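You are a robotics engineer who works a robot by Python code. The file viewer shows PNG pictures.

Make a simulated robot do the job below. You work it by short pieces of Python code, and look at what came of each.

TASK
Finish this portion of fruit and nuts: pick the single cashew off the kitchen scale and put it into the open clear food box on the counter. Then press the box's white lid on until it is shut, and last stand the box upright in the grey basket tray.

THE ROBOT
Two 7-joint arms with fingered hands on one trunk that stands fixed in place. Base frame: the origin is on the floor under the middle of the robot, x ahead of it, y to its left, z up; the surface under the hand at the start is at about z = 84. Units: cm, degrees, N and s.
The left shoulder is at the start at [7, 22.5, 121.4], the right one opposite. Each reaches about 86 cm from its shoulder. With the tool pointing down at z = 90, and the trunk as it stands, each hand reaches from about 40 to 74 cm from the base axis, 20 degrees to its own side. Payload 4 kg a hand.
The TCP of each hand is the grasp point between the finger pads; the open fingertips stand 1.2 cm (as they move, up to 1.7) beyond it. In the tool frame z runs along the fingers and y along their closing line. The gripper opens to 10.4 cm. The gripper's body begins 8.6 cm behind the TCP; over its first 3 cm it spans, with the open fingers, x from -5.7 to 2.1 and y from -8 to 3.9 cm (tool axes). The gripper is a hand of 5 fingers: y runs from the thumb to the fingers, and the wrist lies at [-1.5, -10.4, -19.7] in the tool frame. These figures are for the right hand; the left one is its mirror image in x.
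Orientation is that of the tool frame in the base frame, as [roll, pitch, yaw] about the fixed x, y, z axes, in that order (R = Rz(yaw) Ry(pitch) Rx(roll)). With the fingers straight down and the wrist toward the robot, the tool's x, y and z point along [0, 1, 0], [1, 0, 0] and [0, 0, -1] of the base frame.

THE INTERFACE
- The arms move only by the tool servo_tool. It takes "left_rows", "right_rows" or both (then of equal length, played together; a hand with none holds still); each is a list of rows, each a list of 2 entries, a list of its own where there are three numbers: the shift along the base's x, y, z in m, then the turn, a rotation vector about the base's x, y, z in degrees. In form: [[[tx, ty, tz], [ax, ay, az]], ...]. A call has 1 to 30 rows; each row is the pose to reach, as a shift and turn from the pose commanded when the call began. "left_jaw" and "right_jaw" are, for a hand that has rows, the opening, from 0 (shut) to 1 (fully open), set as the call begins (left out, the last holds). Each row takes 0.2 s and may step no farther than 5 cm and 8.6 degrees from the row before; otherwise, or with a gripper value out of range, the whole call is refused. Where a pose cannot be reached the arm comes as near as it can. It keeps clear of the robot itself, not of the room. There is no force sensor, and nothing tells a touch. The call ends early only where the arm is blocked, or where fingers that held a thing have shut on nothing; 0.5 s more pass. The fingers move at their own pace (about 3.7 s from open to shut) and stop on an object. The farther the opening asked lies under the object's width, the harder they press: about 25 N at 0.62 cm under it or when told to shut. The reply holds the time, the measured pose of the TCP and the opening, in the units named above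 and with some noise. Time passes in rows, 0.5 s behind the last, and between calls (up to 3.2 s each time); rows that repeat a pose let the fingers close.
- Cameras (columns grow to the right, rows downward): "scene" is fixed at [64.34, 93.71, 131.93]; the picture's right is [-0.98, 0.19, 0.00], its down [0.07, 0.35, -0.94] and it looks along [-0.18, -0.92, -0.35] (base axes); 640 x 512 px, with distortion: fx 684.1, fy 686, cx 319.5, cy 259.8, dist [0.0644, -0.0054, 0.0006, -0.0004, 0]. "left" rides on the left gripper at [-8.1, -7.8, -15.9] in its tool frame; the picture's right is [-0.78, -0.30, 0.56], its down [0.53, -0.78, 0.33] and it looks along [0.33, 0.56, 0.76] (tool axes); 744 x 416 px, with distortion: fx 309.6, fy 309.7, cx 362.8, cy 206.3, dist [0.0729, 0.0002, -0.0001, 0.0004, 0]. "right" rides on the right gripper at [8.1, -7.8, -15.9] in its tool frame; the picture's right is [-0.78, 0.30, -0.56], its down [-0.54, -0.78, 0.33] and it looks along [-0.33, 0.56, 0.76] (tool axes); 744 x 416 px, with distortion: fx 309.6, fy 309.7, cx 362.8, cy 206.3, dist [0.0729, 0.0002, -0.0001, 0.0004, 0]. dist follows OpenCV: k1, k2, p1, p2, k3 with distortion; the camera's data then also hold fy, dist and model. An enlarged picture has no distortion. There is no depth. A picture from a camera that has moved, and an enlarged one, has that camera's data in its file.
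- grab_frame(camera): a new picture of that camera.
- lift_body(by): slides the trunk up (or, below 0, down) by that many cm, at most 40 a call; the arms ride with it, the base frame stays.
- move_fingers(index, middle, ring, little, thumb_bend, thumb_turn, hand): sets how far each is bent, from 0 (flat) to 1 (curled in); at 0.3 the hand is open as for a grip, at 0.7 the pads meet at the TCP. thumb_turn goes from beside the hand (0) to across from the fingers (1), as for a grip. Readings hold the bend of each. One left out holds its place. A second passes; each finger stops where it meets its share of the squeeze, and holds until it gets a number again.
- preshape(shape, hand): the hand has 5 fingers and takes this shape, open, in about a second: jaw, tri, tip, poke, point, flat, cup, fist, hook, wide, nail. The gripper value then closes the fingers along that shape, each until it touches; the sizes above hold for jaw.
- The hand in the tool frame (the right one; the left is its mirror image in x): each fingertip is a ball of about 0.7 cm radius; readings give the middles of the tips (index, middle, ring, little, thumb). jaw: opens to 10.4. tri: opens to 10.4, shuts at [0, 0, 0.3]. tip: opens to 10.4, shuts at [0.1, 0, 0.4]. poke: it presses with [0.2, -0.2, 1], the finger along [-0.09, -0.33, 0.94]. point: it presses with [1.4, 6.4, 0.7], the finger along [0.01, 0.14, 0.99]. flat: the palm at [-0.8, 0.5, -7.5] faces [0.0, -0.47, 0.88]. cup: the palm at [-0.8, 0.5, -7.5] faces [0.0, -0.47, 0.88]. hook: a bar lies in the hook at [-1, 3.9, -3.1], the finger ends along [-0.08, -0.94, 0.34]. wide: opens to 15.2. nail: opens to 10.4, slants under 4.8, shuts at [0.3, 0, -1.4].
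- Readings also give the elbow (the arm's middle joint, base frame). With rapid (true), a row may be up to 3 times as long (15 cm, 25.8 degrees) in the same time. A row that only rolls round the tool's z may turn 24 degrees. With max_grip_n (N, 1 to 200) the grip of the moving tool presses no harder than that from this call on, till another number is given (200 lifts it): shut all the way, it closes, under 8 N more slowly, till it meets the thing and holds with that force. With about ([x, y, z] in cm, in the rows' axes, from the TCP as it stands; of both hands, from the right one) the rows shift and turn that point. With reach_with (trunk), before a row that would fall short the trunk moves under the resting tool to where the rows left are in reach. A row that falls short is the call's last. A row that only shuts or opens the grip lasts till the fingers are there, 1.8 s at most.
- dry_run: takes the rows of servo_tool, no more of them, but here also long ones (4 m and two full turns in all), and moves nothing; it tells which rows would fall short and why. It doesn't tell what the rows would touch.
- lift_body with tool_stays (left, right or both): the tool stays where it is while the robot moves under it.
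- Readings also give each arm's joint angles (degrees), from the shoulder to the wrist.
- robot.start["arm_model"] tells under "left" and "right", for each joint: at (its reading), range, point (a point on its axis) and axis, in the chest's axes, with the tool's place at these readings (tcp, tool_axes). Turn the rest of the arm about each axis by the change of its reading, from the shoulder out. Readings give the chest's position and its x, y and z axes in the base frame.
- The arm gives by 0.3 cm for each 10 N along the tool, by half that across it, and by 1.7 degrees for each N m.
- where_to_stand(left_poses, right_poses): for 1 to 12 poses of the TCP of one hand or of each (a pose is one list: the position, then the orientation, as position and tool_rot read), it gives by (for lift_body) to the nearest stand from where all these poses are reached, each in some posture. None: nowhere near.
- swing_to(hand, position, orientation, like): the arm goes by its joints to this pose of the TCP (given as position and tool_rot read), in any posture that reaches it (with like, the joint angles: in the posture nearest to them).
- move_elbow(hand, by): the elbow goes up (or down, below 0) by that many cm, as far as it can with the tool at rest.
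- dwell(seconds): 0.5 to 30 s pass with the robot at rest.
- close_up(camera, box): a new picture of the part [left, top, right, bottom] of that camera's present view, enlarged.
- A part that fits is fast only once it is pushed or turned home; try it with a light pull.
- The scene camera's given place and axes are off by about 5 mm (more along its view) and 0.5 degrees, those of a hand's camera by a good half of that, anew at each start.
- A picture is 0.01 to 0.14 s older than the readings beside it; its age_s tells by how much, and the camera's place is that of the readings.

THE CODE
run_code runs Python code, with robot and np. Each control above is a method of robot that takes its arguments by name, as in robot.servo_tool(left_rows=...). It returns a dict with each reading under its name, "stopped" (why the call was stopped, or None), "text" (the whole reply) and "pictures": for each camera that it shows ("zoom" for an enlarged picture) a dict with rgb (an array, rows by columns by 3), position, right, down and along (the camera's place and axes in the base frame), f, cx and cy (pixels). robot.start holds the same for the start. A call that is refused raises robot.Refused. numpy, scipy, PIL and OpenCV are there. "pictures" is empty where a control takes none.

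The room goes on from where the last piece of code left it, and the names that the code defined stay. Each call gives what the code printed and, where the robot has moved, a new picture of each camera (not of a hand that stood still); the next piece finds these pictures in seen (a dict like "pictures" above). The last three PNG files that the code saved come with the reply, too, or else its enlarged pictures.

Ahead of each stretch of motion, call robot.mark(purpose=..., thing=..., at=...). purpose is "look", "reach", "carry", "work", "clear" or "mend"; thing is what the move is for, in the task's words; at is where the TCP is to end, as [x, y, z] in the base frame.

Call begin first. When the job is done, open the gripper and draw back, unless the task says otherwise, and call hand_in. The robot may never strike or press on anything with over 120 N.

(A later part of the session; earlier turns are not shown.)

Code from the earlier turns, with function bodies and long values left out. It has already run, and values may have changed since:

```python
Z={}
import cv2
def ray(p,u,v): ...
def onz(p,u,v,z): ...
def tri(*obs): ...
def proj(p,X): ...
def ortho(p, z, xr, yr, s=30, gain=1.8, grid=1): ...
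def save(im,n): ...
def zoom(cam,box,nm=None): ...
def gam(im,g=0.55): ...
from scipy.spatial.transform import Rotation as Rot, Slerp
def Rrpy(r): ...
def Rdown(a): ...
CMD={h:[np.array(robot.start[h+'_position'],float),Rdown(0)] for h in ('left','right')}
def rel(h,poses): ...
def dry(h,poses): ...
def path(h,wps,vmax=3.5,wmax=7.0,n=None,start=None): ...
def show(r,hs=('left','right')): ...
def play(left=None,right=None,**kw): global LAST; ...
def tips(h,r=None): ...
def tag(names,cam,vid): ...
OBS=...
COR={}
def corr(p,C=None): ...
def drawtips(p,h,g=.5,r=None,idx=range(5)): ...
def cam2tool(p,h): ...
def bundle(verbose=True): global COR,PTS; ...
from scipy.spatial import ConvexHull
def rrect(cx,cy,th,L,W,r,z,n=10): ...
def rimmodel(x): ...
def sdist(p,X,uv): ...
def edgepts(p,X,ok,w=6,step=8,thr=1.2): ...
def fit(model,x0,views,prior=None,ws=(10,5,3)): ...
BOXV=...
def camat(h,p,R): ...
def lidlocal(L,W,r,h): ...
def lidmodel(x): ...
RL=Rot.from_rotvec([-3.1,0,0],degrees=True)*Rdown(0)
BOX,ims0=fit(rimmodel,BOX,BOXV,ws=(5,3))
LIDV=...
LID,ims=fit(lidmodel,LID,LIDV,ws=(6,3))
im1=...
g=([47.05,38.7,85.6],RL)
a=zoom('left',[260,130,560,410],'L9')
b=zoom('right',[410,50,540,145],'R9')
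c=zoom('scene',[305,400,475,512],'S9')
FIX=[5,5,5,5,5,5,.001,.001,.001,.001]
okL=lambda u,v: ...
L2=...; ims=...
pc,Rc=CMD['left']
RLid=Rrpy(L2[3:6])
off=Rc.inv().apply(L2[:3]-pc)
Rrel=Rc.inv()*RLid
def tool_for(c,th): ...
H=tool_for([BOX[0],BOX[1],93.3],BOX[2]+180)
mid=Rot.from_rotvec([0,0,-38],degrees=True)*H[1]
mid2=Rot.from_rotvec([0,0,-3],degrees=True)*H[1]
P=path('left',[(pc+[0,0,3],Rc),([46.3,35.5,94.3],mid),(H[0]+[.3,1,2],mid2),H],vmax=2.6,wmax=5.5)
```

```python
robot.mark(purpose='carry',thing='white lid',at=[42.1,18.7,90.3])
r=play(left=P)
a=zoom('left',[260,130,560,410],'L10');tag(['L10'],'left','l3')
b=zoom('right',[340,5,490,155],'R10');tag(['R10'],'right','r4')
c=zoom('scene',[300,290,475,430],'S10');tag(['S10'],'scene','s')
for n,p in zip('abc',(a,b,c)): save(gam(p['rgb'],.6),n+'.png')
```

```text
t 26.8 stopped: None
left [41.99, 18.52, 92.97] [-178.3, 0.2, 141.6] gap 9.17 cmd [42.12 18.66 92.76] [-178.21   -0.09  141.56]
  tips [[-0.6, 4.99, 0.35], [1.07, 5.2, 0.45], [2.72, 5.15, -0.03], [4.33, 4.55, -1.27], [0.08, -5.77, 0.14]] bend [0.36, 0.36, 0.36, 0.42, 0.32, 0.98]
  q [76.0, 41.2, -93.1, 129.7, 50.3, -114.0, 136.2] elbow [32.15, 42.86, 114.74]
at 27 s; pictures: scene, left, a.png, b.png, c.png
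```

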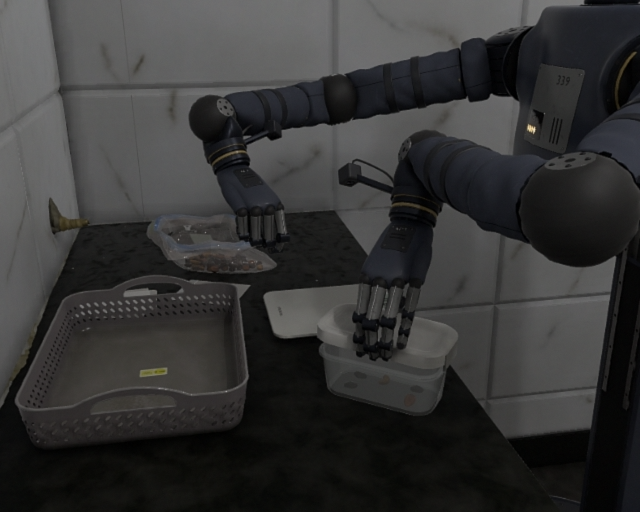

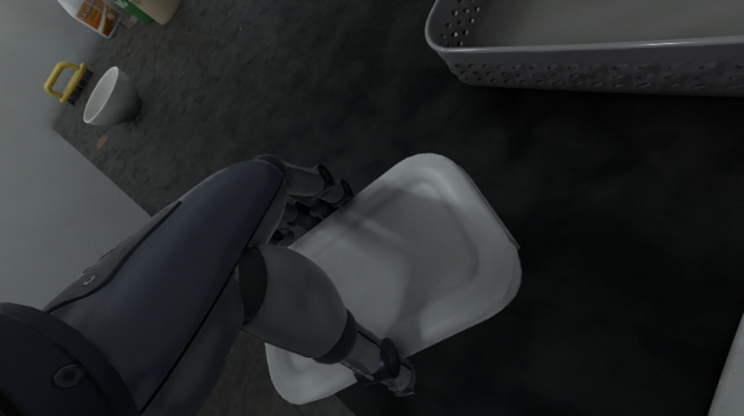

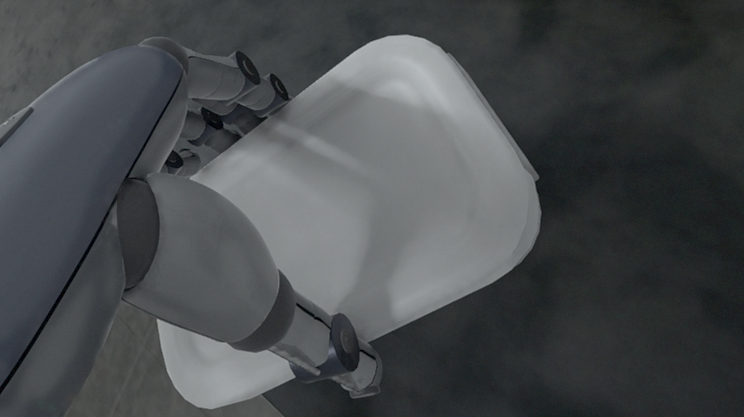

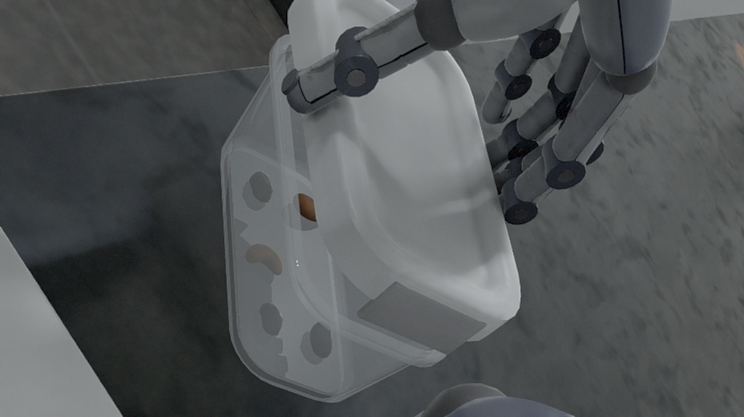

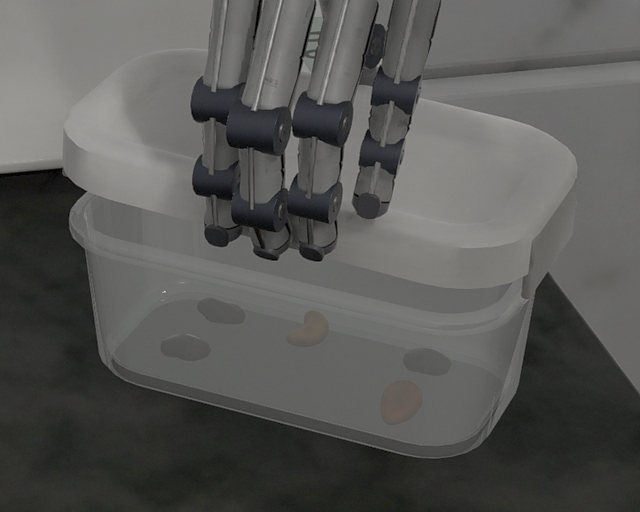

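```python
x0=np.r_[BOX[0],BOX[1],93.3,0,0,BOX[2]+180,LID[6:]]
okS=lambda u,v:(u>435 and v<200) or (70<u<195 and v>172) or (345<u<515 and v>240)
okR=lambda u,v:(440<u<500 and 60<v<135) or (u>480 and v>232) or (u<365 and 125<v<300) or (u<300 and v<28)
L3,ims=fit(lidmodel,x0,[('S10',okS),('R10',okR)],prior=FIX,ws=(12,6,3))
L3b,ims2=fit(lidmodel,L3,[('S10',okS),('R10',okR),('L10',okL)],prior=FIX,ws=(8,4,3))
L3c,ims3=fit(lidmodel,L3,[('L10',okL)],prior=FIX,ws=(8,4,3))
for n,im in zip('abc',ims+ims3): save(im,n+'.png')
print(x0)
```

```text
fit [ 41.49  18.8   93.39  -0.21   2.35 142.05  17.09   9.86   3.05   1.7 ] [(61, 0.016), (46, 0.017)]
fit [ 41.49  18.74  93.39  -0.06   2.51 142.09  17.09   9.86   3.05   1.7 ] [(62, 0.024), (47, 0.04), (61, 0.038)]
fit [ 41.52  18.62  93.41  -1.75   1.47 142.3   17.09   9.86   3.05   1.7 ] [(69, 0.032)]
[ 41.63  18.72  93.3    0.     0.   142.33  17.09   9.86   3.05   1.7 ]
at 27 s; pictures: a.png, b.png, c.png
```

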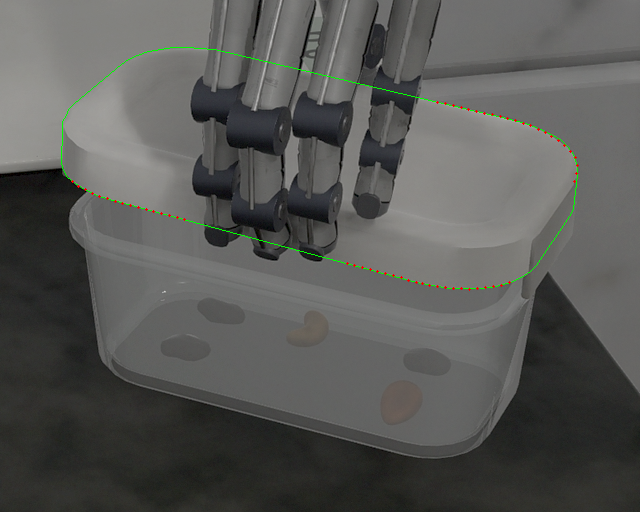

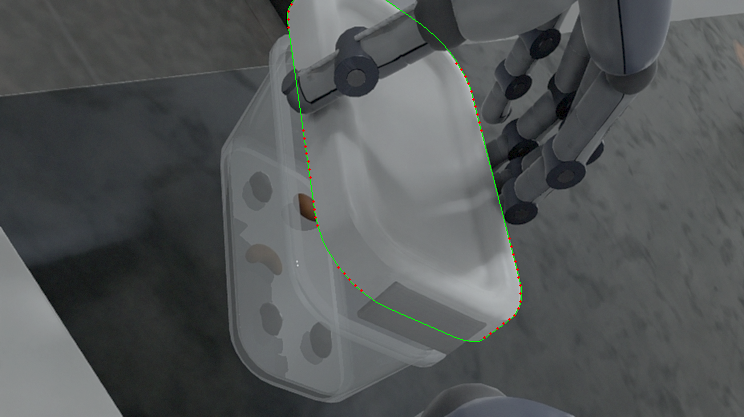

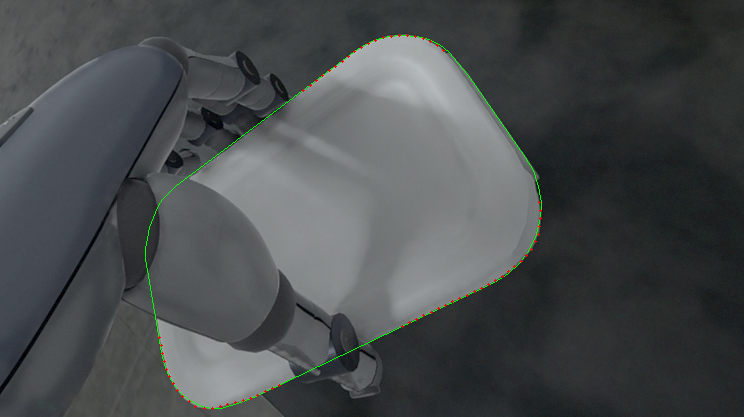

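```python
zoom('scene',[410,330,470,378],'S10b');save(gam(Z['S10b']['rgb'],.6),'c.png')
pc,Rc=CMD['left']
RLid=Rrpy(L3[3:6]);off=Rc.inv().apply(L3[:3]-pc);Rrel=Rc.inv()*RLid
TH=BOX[2]+180
P=[tool_for([BOX[0],BOX[1],z],TH) for z in (93.0,92.6,92.2,91.8,91.5)]
print(P[-1][0]);d=dry('left',P+[tool_for([BOX[0],BOX[1],89],TH)])
if 'every row is in reach' in d['text']:
    robot.mark(purpose='carry',thing='white lid',at=[float(v) for v in P[-1][0]])
    r=play(left=P)
def lidlook(z,nm):
    b=zoom('right',[340,5,490,155],'R'+nm);tag(['R'+nm],'right','r4')
    c=zoom('scene',[300,290,475,430],'S'+nm);tag(['S'+nm],'scene','s')
    a=zoom('left',[260,130,560,410],'L'+nm);tag(['L'+nm],'left','l'+nm)
    save(gam(c['rgb'],.6),'a.png');save(gam(b['rgb'],.6),'b.png')
lidlook(91.5,'11')
```

```text
[42.24 18.6  90.85]
every row is in reach
left fingertips at the last pose, as now bent (base frame): [[45.8, 22.2, 87.7], [44.5, 23.3, 87.8], [43.3, 24.3, 88.3], [41.7, 24.8, 89.7], [38.6, 14.1, 88.3]]
t 28.0 stopped: None
left [42.07, 18.56, 90.84] [-177.8, -2.4, 141.9] gap 9.17 cmd [42.24 18.6  90.85] [-177.98   -2.44  141.84]
  tips [[-0.6, 4.99, 0.35], [1.07, 5.2, 0.45], [2.72, 5.15, -0.03], [4.33, 4.55, -1.27], [0.08, -5.77, 0.14]] bend [0.36, 0.36, 0.36, 0.42, 0.32, 0.98]
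  q [82.0, 38.9, -102.7, 126.5, 54.0, -108.3, 139.5] elbow [33.45, 41.98, 117.14]
at 28 s; pictures: scene, left, c.png, a.png, b.png
```

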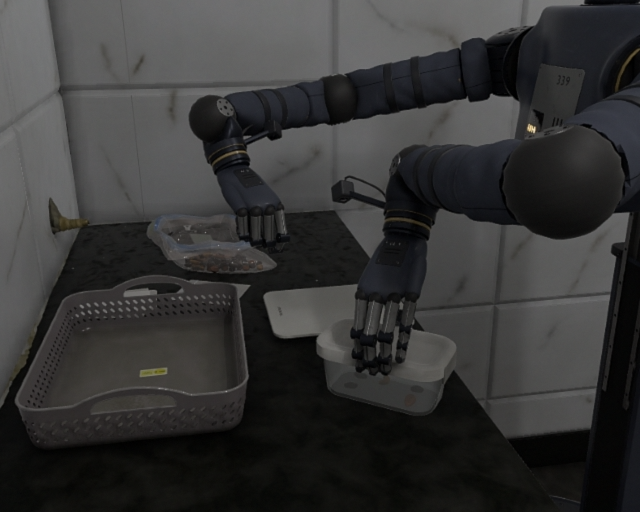

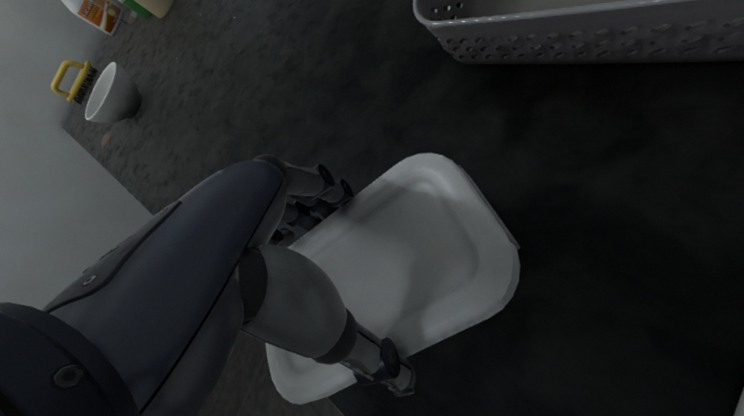

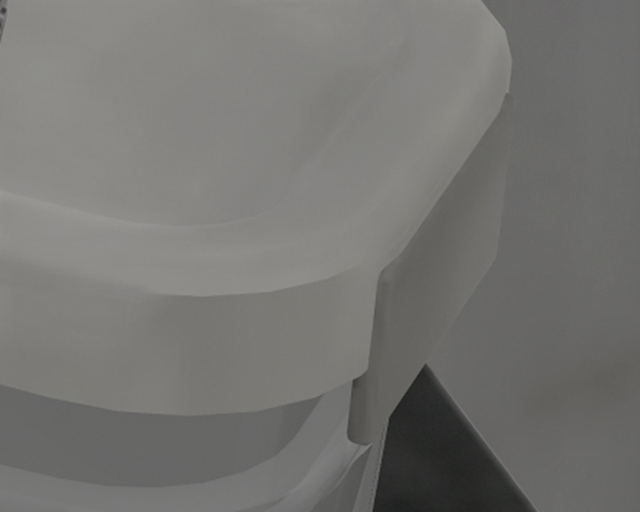

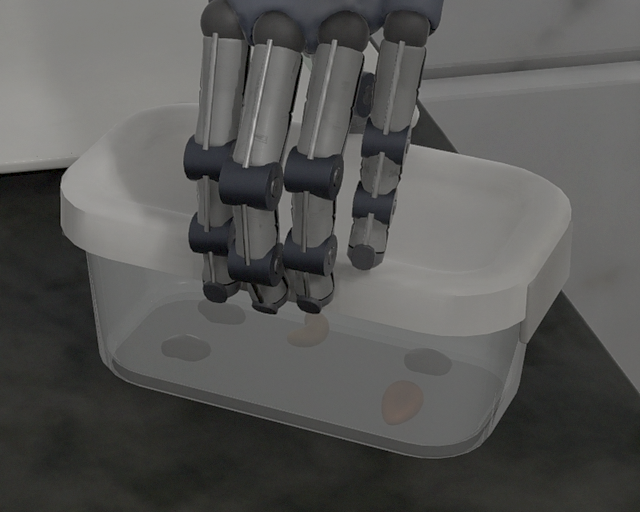

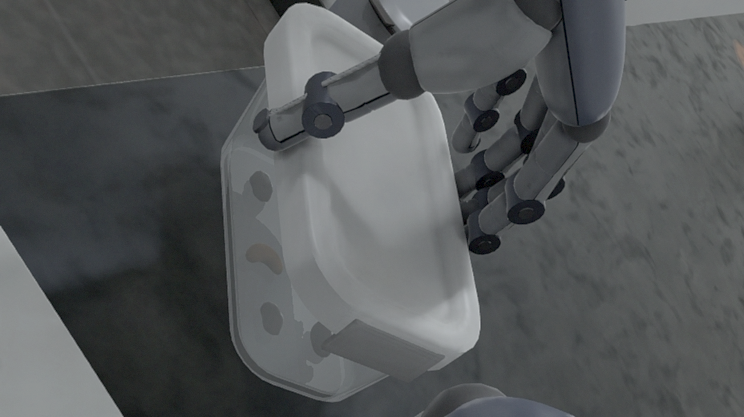

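```python
def okfor(p,x,segs):
    """accept silhouette points whose nearest model point lies in given local regions"""
    X=lidmodel(x);Lc=lidlocal(*x[6:]);n=len(X)//4;D=[];E=[]
    for k in range(4):
        for i in range(n):
            for t in np.linspace(0,1,25,endpoint=False):
                j=(i+1)%n;D.append(X[k*n+i]*(1-t)+X[k*n+j]*t);E.append(Lc[k*n+i]*(1-t)+Lc[k*n+j]*t)
    uv=proj(corr(p),np.array(D));E=np.array(E)
    return lambda u,v: segs(*E[np.argmin(((uv-[u,v])**2).sum(1))])
segS=lambda x,y,z:(y<-2.5 and x>2.5) or (y>3.2 and (x<-3.2 or x>3.2))
segR=lambda x,y,z:(y>3 and x<-4.5) or (y>4 and x>4) or (y<-3.3 and x<-1.8) or (x>5.5 and y<-3.2)
def lidfit(z,nm,ws=(10,5,3)):
    x0=np.r_[BOX[0],BOX[1],z,0,0,TH,LID[6:]]
    x,ims=fit(lidmodel,x0,[('S'+nm,okfor(Z['S'+nm],x0,segS)),('R'+nm,okfor(Z['R'+nm],x0,segR))],prior=FIX,ws=ws)
    for n,im in zip('ab',ims): save(im,n+'.png')
    return x
L4=lidfit(91.5,'11')
```

```text
fit [ 41.59  18.77  91.39   0.14   0.07 142.5   17.09   9.86   3.05   1.7 ] [(48, 0.02), (42, 0.025)]
at 28 s; pictures: a.png, b.png
```

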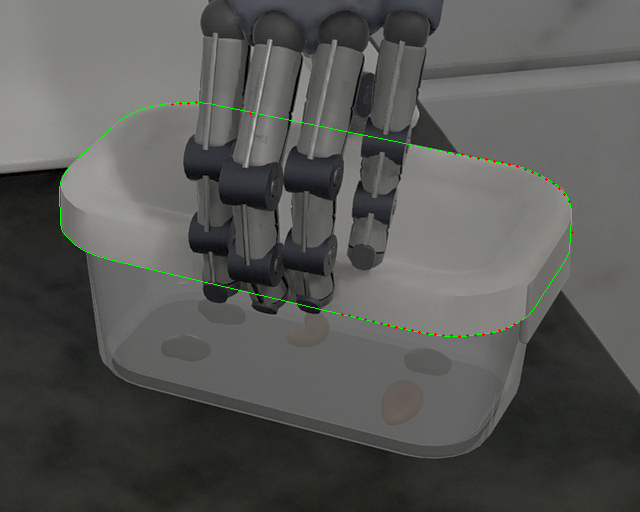

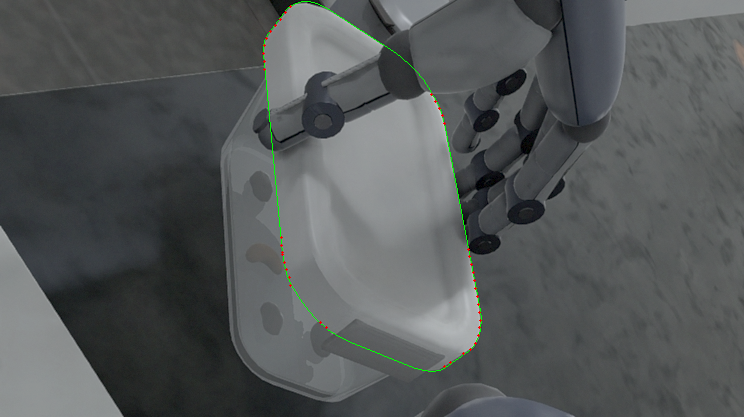

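```python
pc,Rc=CMD['left'];pc=pc+[.03,-.04,0]
robot.mark(purpose='work',thing='white lid',at=[float(pc[0]),float(pc[1]),float(pc[2]-1.1)])
r=play(left=[(pc-[0,0,d],Rc) for d in (.3,.6,.9,1.1)],max_grip_n=30)
lidlook(90.6,'12')
L5=lidfit(90.7,'12',ws=(16,8,4,3))
save(gam(Z['L12']['rgb'],.6),'c.png')
```

```text
t 29.1 stopped: None
left [42.22, 18.51, 90.13] [-178.1, -2.3, 142.1] gap 9.66 cmd [42.27 18.56 89.75] [-177.98   -2.44  141.84]
  tips [[-0.56, 5.24, 0.31], [1.07, 5.2, 0.45], [2.72, 5.15, -0.03], [4.33, 4.55, -1.27], [0.06, -5.63, 0.22]] bend [0.36, 0.36, 0.36, 0.42, 0.33, 0.98]
  q [84.6, 37.9, -107.0, 125.8, 54.7, -105.5, 141.5] elbow [34.02, 41.32, 117.86]
fit [ 41.47  18.85  90.85   0.16   0.05 142.11  17.09   9.86   3.05   1.7 ] [(41, 0.039), (48, 0.017)]
at 29 s; pictures: scene, left, a.png, b.png, c.png
```

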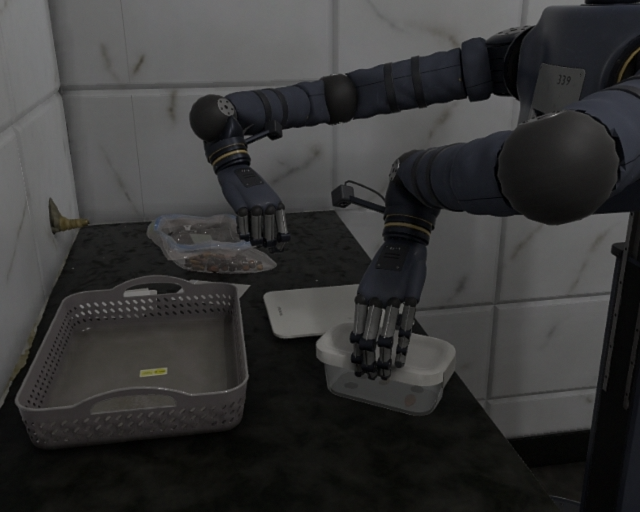

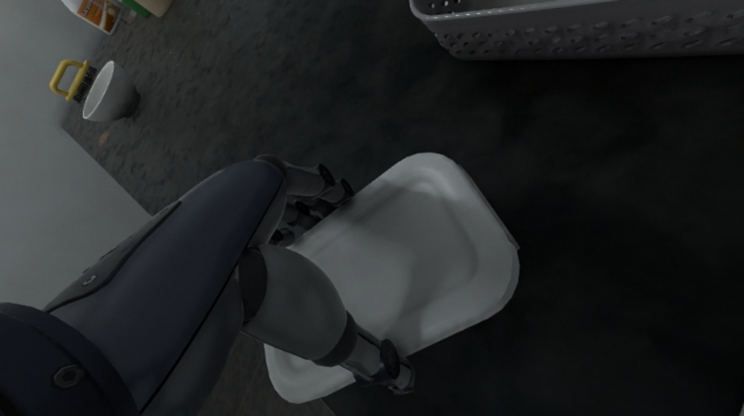

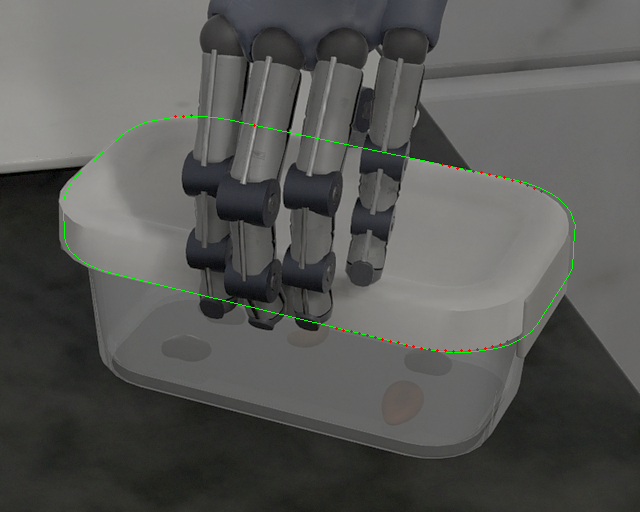

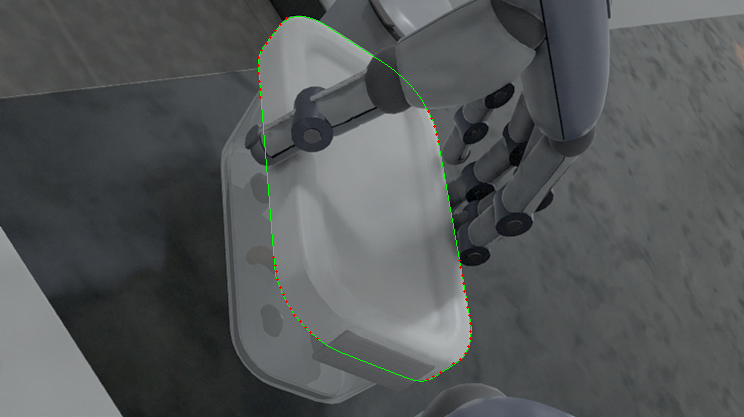

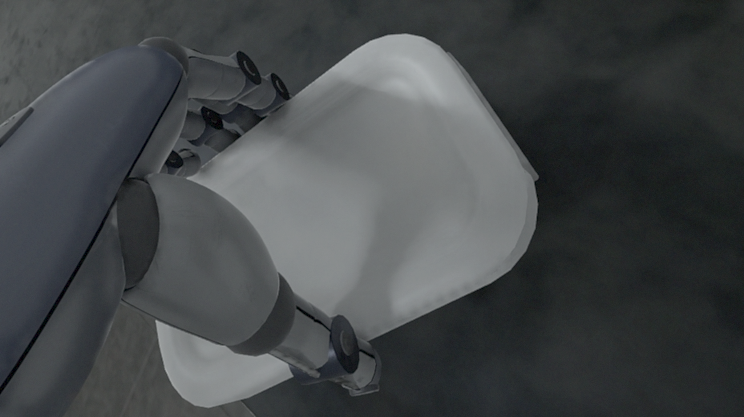

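```python
segS=lambda x,y,z:(y<-1.5 and x>2.5) or (y>3.2 and x>3.2) or (y>1 and x<-3.2)
L5=lidfit(90.85,'12',ws=(6,4,3))
pc,Rc=CMD['left']
robot.mark(purpose='work',thing='white lid',at=[float(pc[0]),float(pc[1]),float(pc[2]-.7)])
r=play(left=[(pc-[0,0,d],Rc) for d in (.25,.5,.7)])
lidlook(90.6,'13')
L6=lidfit(90.7,'13',ws=(10,6,4,3))
save(gam(Z['L13']['rgb'],.6),'c.png')
```

```text
fit [ 41.5   18.83  90.85   0.18   0.06 142.18  17.09   9.86   3.05   1.7 ] [(46, 0.045), (45, 0.023)]
t 30.0 stopped: None
left [42.24, 18.52, 89.99] [-178.6, -2.2, 142.1] gap 9.66 cmd [42.27 18.56 89.05] [-177.98   -2.44  141.84]
  tips [[-0.56, 5.24, 0.31], [1.07, 5.2, 0.45], [2.78, 5.21, 0.02], [4.33, 4.55, -1.27], [0.2, -5.69, 0.23]] bend [0.36, 0.36, 0.36, 0.42, 0.33, 0.99]
  q [84.1, 37.6, -107.2, 125.4, 54.0, -105.6, 141.7] elbow [33.89, 41.17, 117.97]
fit [ 41.69  18.78  90.74   0.31  -0.23 142.14  17.09   9.86   3.05   1.7 ] [(50, 0.025), (45, 0.025)]
at 30 s; pictures: scene, a.png, b.png, c.png
```

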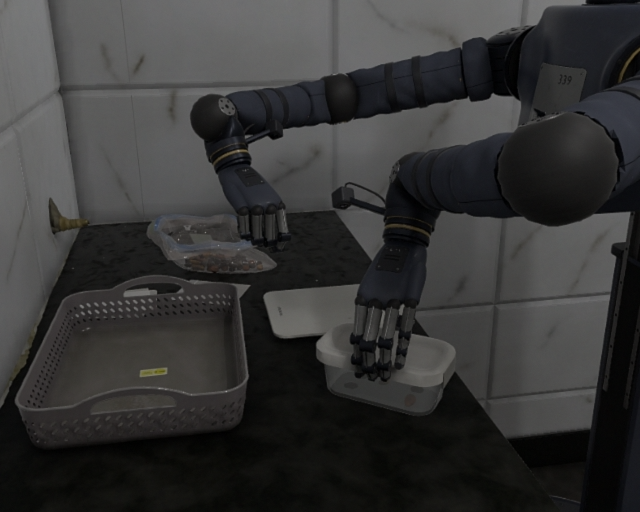

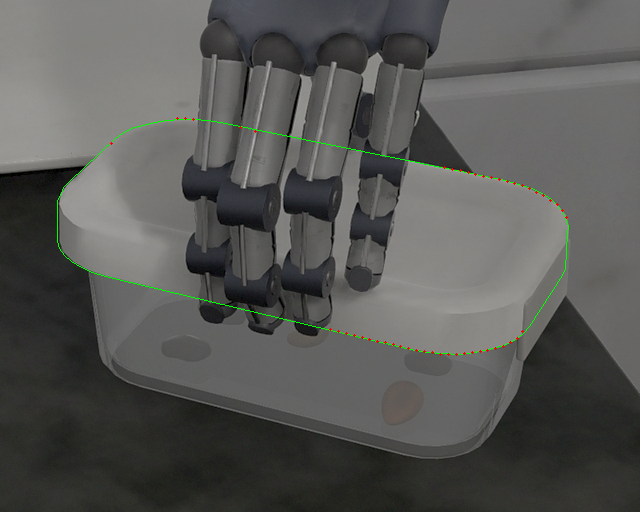

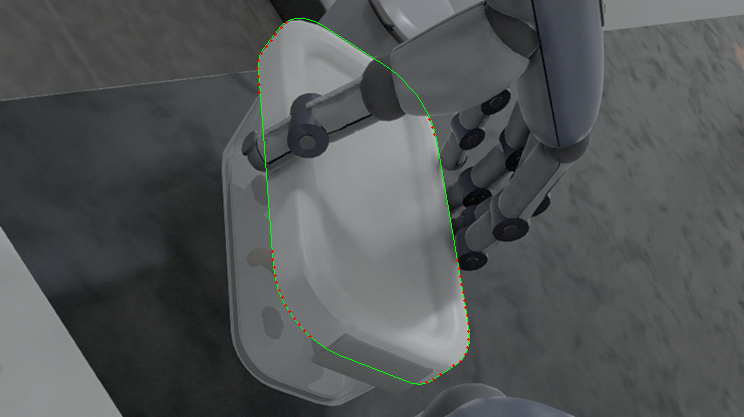

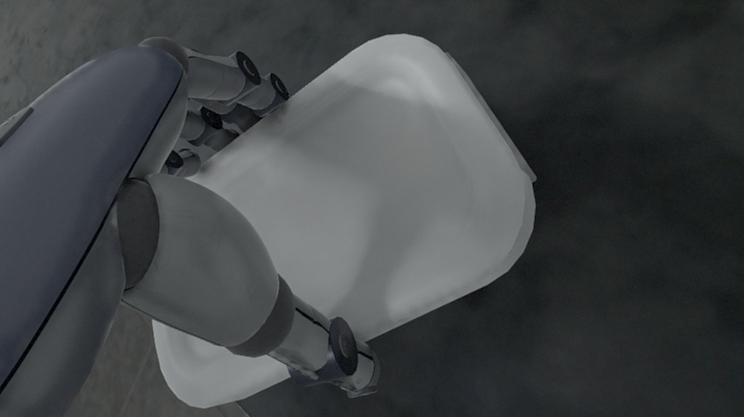

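```python
pc,Rc=CMD['left']
robot.mark(purpose='work',thing='white lid',at=[float(pc[0]),float(pc[1]),float(pc[2]-.45)])
r=play(left=[(pc-[0,0,d],Rc) for d in (.25,.45)])
lidlook(90.6,'14')
L7=lidfit(90.7,'14',ws=(10,6,4,3))
pc,Rc=CMD['left'];zt=r['left_position'][2]+1.0
robot.mark(purpose='work',thing='white lid',at=[float(pc[0]),float(pc[1]),float(zt)])
r=play(left=[(np.r_[pc[:2],z],Rc) for z in np.linspace(pc[2],zt,6)[1:]])
lidlook(90.6,'15')
L8=lidfit(91.6,'15',ws=(12,6,4,3))
save(np.hstack([gam(Z['S14']['rgb'],.6),gam(Z['S15']['rgb'],.6)]),'a.png');save(np.hstack([gam(Z['R14']['rgb'],.6),gam(Z['R15']['rgb'],.6)]),'b.png');save(gam(Z['L15']['rgb'],.6),'c.png')
```

```text
t 30.7 stopped: None
left [42.23, 18.43, 89.86] [-178.5, -2.0, 142.1] gap 9.65 cmd [42.27 18.56 88.6 ] [-177.98   -2.44  141.84]
  tips [[-0.56, 5.24, 0.31], [1.08, 5.23, 0.39], [2.92, 5.23, 0.09], [4.33, 4.55, -1.27], [0.2, -5.69, 0.23]] bend [0.36, 0.36, 0.35, 0.42, 0.33, 0.99]
  q [83.9, 37.6, -107.2, 125.2, 53.7, -105.4, 141.6] elbow [34.09, 41.02, 117.92]
fit [ 41.73  18.9   90.81   0.18  -0.22 142.11  17.09   9.86   3.05   1.7 ] [(49, 0.025), (45, 0.026)]
t 32.1 stopped: None
left [42.26, 18.6, 90.87] [-177.7, -2.3, 142.0] gap 9.65 cmd [42.27 18.56 90.86] [-177.98   -2.44  141.84]
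  tips [[-0.56, 5.24, 0.31], [1.15, 5.17, 0.37], [2.92, 5.23, 0.09], [4.33, 4.55, -1.27], [0.04, -5.59, 0.3]] bend [0.36, 0.36, 0.35, 0.42, 0.33, 0.98]
  q [84.8, 38.2, -105.8, 126.2, 55.6, -106.3, 140.8] elbow [34.04, 41.48, 118.45]
fit [ 41.82  18.69  91.38   0.26  -1.46 142.53  17.09   9.86   3.05   1.7 ] [(48, 0.025), (41, 0.027)]
at 32 s; pictures: scene, left, a.png, b.png, c.png
```

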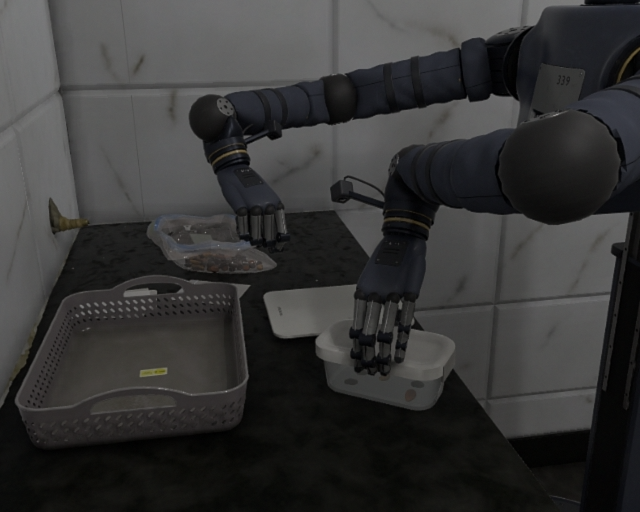

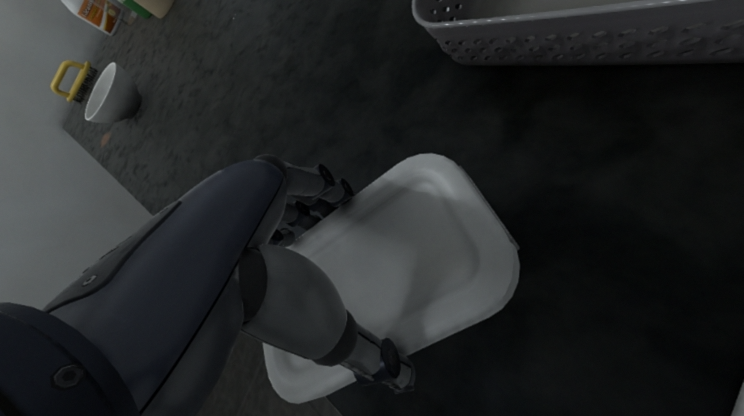

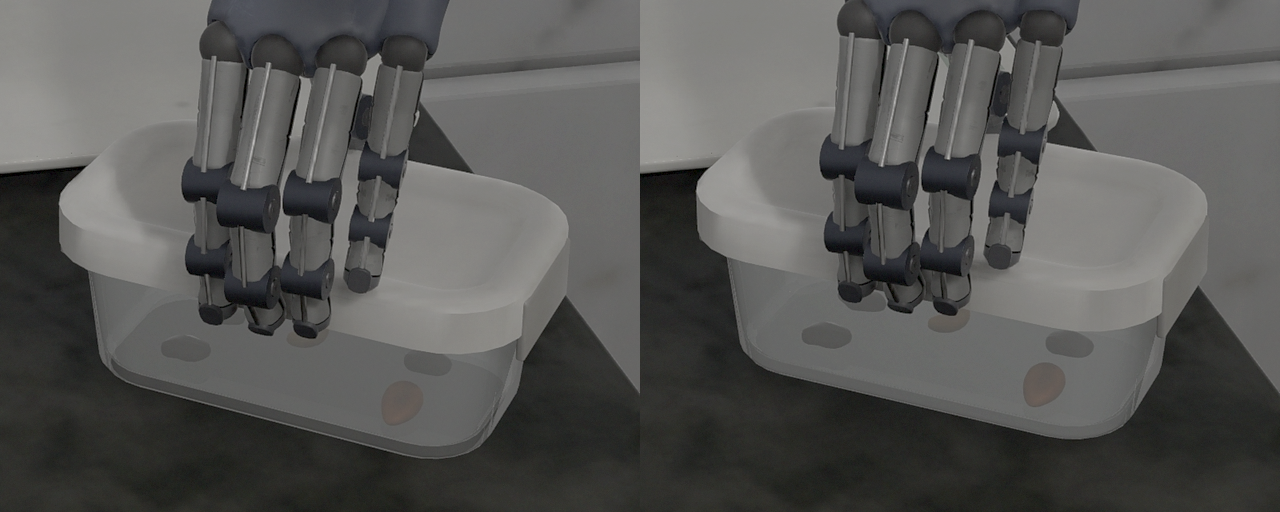

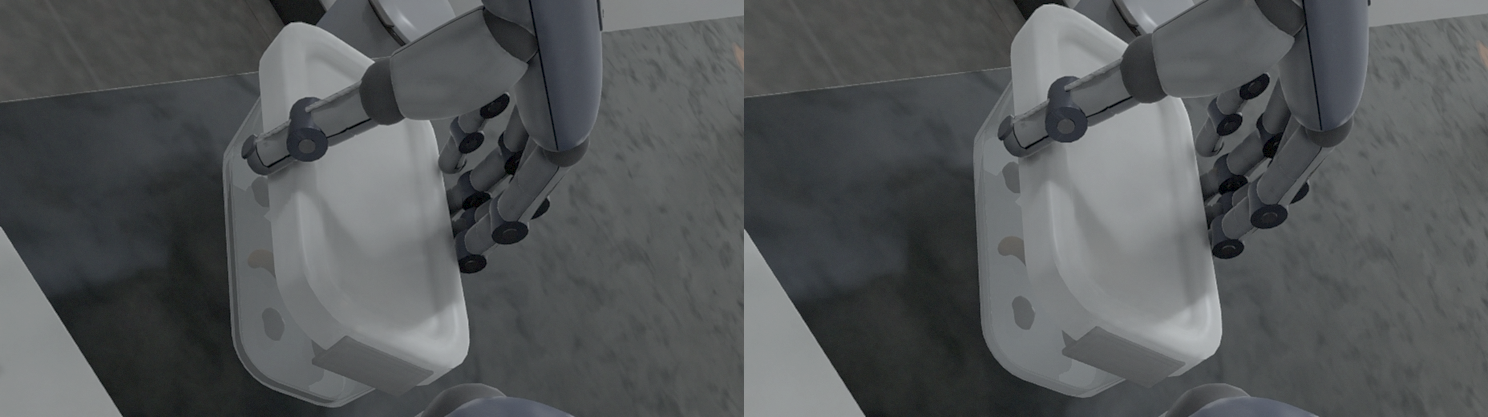

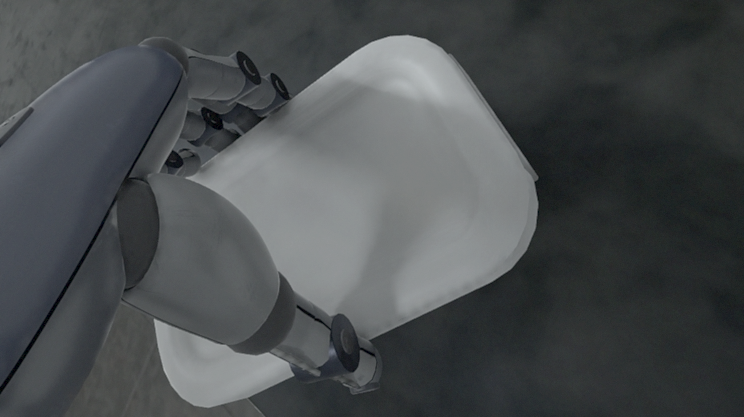

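```python
save(np.hstack([ortho(corr(Z[n]),90.5,(55,92),(-14,30),11,grid=5) for n in ('S0s','S0l','S0r')]),'a.png')
pc,Rc=CMD['left']
RLid=Rrpy(L8[3:6]);off=Rc.inv().apply(L8[:3]-pc);Rrel=Rc.inv()*RLid
GX,GY=71.5,11.0
P=path('left',[tool_for([42.5,18.6,95],140),tool_for([48,17.2,100.5],126),tool_for([62,13.5,101],100),tool_for([70.6,11.2,99.5],91),tool_for([GX,GY,95],90),tool_for([GX,GY,91.6],90)],vmax=2.4,wmax=5)
P+=[tool_for([GX,GY,91.15],90),tool_for([GX,GY,90.85],90)]
print(len(P));print(np.array([p for p,_ in P]));d=dry('left',P)
```

```text
22
[[ 42.34  18.55  91.85]
 [ 42.72  18.49  93.7 ]
 [ 43.52  18.31  95.76]
 [ 45.04  17.89  97.85]
 [ 46.93  17.35  99.46]
 [ 48.84  16.81 100.03]
 [ 50.87  16.25 100.18]
 [ 53.07  15.64 100.29]
 [ 55.39  14.99 100.38]
 [ 57.76  14.33 100.44]
 [ 60.13  13.67 100.48]
 [ 62.41  13.04 100.49]
 [ 64.96  12.34 100.36]
 [ 67.63  11.6  100.02]
 [ 69.81  11.    99.5 ]
 [ 70.94  10.72  98.75]
 [ 71.51  10.59  96.47]
 [ 71.67  10.55  93.89]
 [ 71.67  10.55  92.03]
 [ 71.67  10.55  91.09]
 [ 71.67  10.55  90.64]
 [ 71.67  10.55  90.34]]
every row is in reach
left fingertips at the last pose, as now bent (base frame): [[76.8, 9.9, 89.8], [76.8, 11.6, 89.8], [76.9, 13.3, 90.1], [76.3, 14.7, 91.6], [66.0, 10.6, 90.2]]
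at 32 s; pictures: scene, a.png
```

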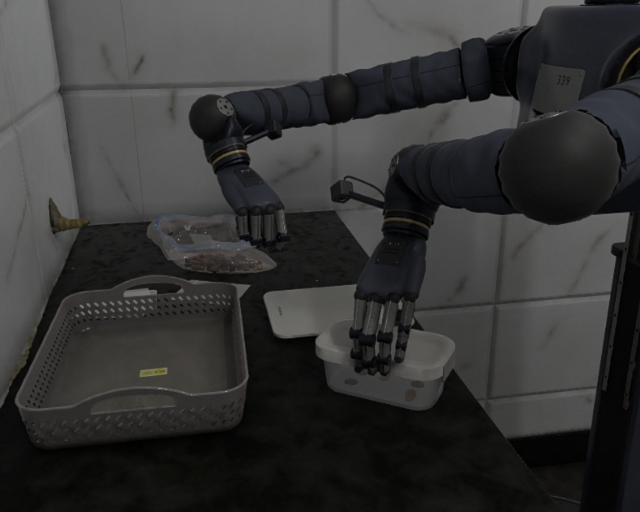

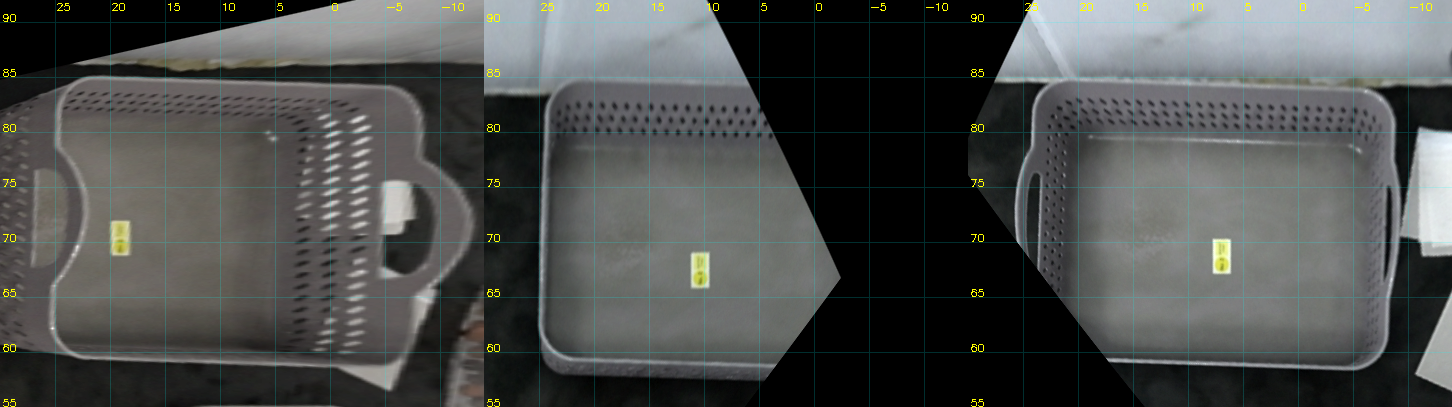

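```python
robot.mark(purpose='carry',thing='food box',at=[float(v) for v in P[-1][0]])
r=play(left=P)
a=zoom('scene',[10,240,260,450],'S16');b=zoom('left',[240,110,600,416],'L16');tag(['S16'],'scene','s');tag(['L16'],'left','l16')
x0=np.r_[GX,GY,90.97,0,0,90,LID[6:]]
for n,p in zip('ab',(a,b)):
    im=gam(p['rgb'],.6).copy();uv=proj(corr(p),lidmodel(x0));cv2.polylines(im,[np.round(uv[ConvexHull(uv).vertices]).astype(np.int32)],True,(0,255,0),1);save(im,n+'.png')
c=robot.grab_frame(camera='right')['pictures']['right'];save(gam(c['rgb'],.6),'c.png')
```

```text
t 36.9 stopped: None
left [71.6, 10.61, 90.41] [-178.3, -1.2, 89.5] gap 9.12 cmd [71.67 10.55 90.34] [-178.26   -0.99   89.31]
  tips [[-0.56, 5.24, 0.31], [1.15, 5.17, 0.37], [2.72, 5.24, 0.0], [4.33, 4.55, -1.27], [0.09, -5.66, 0.28]] bend [0.36, 0.35, 0.35, 0.42, 0.34, 0.99]
  q [84.8, 18.4, -102.0, 62.1, 61.4, -53.3, 56.9] elbow [38.81, 30.98, 118.04]
at 37 s; pictures: scene, left, a.png, b.png, c.png
```

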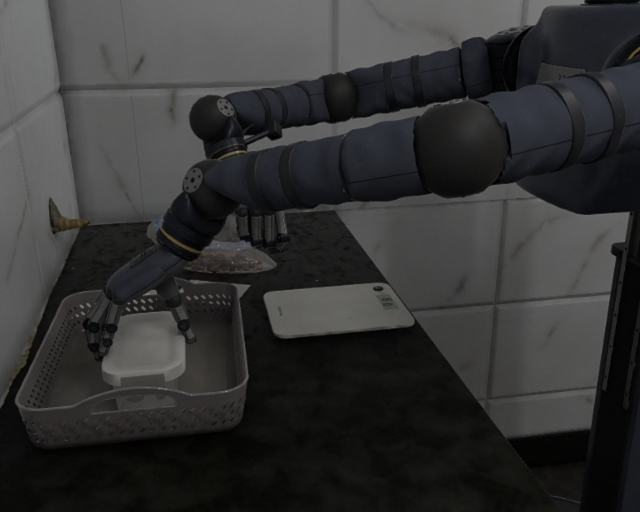

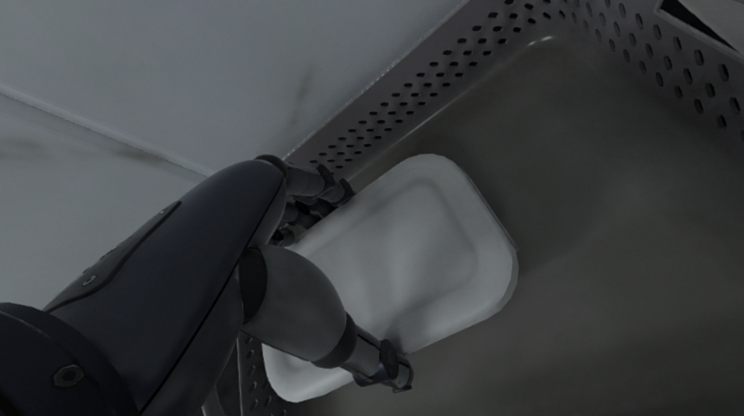

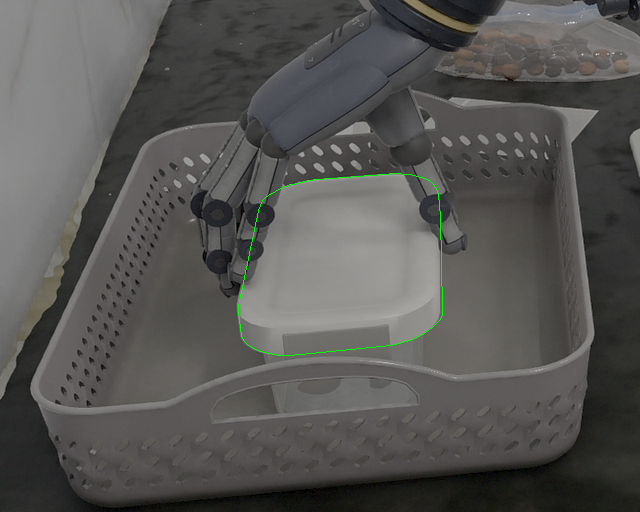

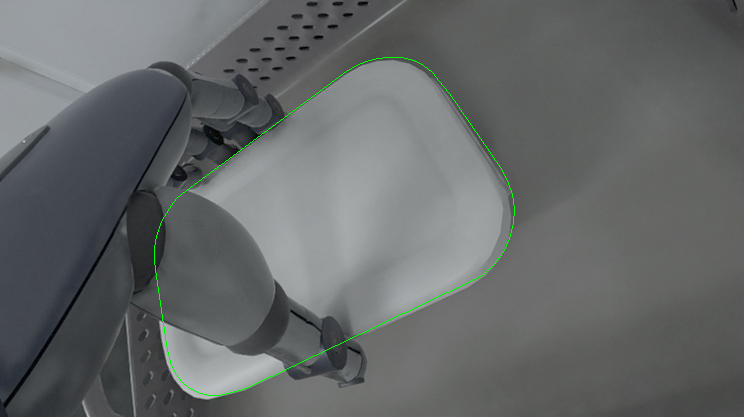

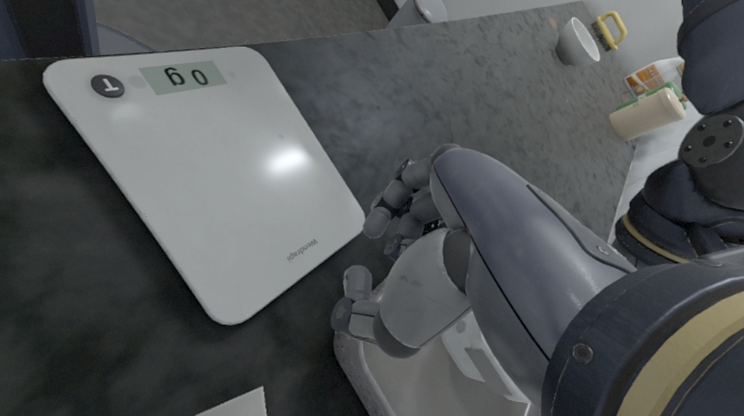

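```python
pc,Rc=CMD['left']
robot.mark(purpose='clear',thing='food box',at=[60,24,106])
r=play(left=[(pc,Rc)],left_jaw=0.82)
if r['left_finger_gap']>11.3:
    PL=path('left',[(pc+[0,0,5],Rc),([60,24,106],Rdown(0))],n=10)
    PR=path('right',[([51,-14,103],CMD['right'][1])],n=10)
    r=play(left=PL,right=PR,right_jaw=1)
a=zoom('scene',[10,240,260,450],'S17');tag(['S17'],'scene','s')
b=zoom('scene',[90,335,200,423],'S17b')
for n,p in zip('ab',(a,b)): save(gam(p['rgb'],.6),n+'.png')
```

```text
t 38.4 stopped: None
left [71.7, 10.54, 90.3] [-178.3, -1.3, 89.5] gap 12.48 cmd [71.67 10.55 90.34] [-178.26   -0.99   89.31]
  tips [[-0.58, 6.99, -0.41], [1.08, 6.95, -0.2], [2.71, 6.8, -0.6], [4.18, 6.34, -2.31], [-0.04, -7.02, -0.36]] bend [0.24, 0.25, 0.23, 0.22, 0.0, 1.0]
  q [84.7, 18.3, -102.0, 61.9, 61.3, -53.2, 56.8] elbow [38.7, 30.95, 118.01]
t 40.9 stopped: None
left [60.1, 23.86, 106.05] [180.0, 0.3, 90.1] gap 12.47 cmd [ 60.  24. 106.] [180.   0.  90.]
  tips [[-0.6, 6.88, -0.31], [1.08, 6.95, -0.2], [2.68, 7.05, -0.63], [4.33, 6.7, -2.6], [0.02, -6.83, -0.46]] bend [0.25, 0.25, 0.23, 0.17, 0.0, 1.0]
  q [101.9, 53.2, -97.6, 103.1, 67.7, -67.0, 55.7] elbow [27.91, 47.53, 125.4]
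right [51.33, -13.92, 103.1] [-179.9, -0.1, -151.7] gap 9.4 cmd [ 51. -14. 103.] [ 180.    0. -152.]
  tips [[0.01, 5.92, 0.19], [-0.9, -0.43, -4.8], [-2.43, -0.63, -5.5], [-3.72, -0.91, -6.22], [0.01, -5.85, 0.14]] bend [0.31, 0.93, 0.95, 0.96, 0.14, 0.97]
  q [81.8, 39.1, -74.8, 83.5, 118.0, -88.8, -72.7] elbow [33.62, -41.87, 118.03]
at 41 s; pictures: scene, right, left, a.png, b.png
```

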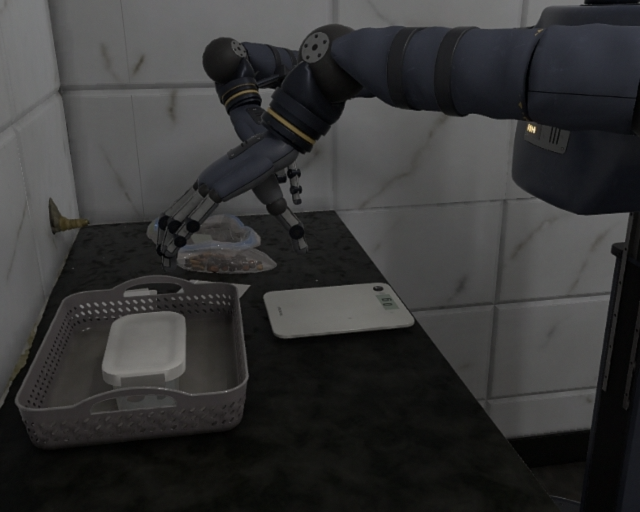

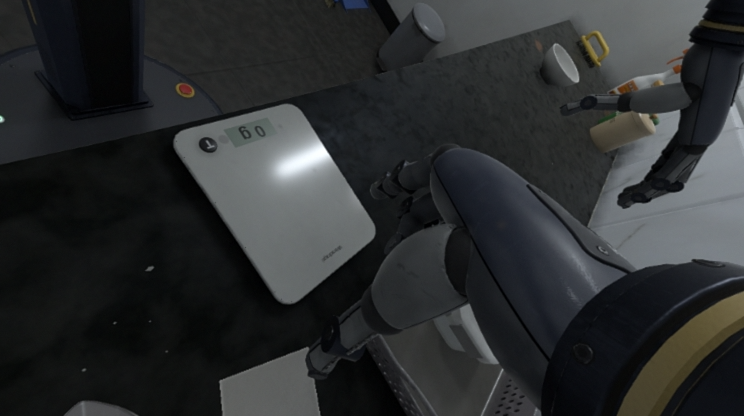

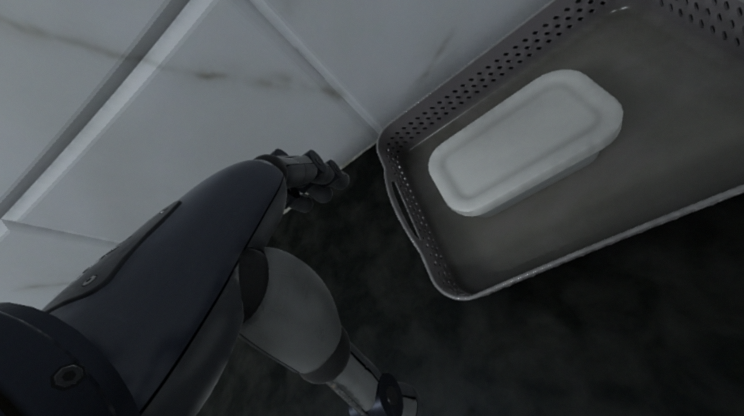

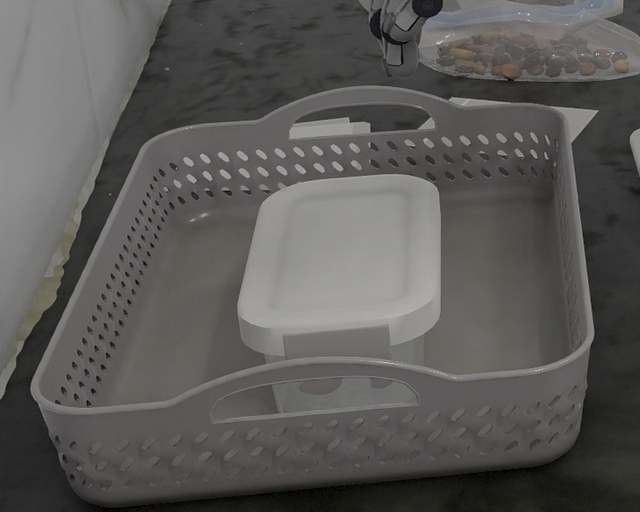

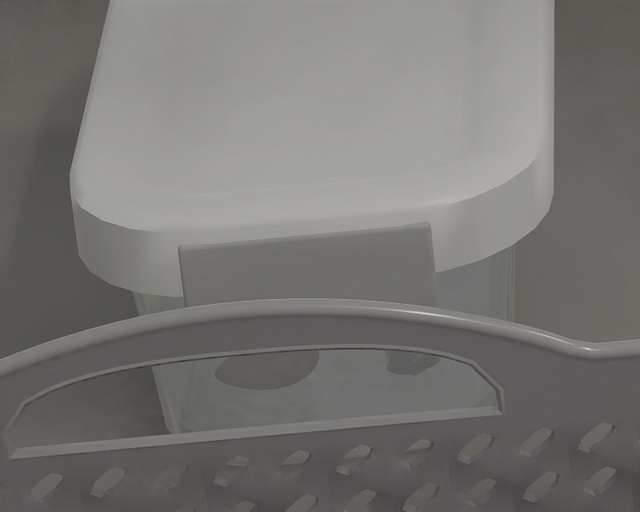

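```python
b=zoom('left',[410,55,640,230],'L17');tag(['L17'],'left','l17')
x0=np.r_[GX,GY,90.95,0,0,90,LID[6:]]
LF,ims=fit(lidmodel,x0,[('S17',lambda u,v:v<335),('L17',lambda u,v:True)],prior=FIX,ws=(6,4,3))
c=zoom('right',[400,290,520,380],'R17')
for n,im in zip('abc',ims+[gam(c['rgb'],.55)]): save(im,n+'.png')
```

```text
fit [71.45 10.99 90.87 -0.56  0.49 89.01 17.09  9.86  3.05  1.7 ] [(58, 0.075), (147, 0.03)]
at 44 s; pictures: a.png, b.png, c.png
```

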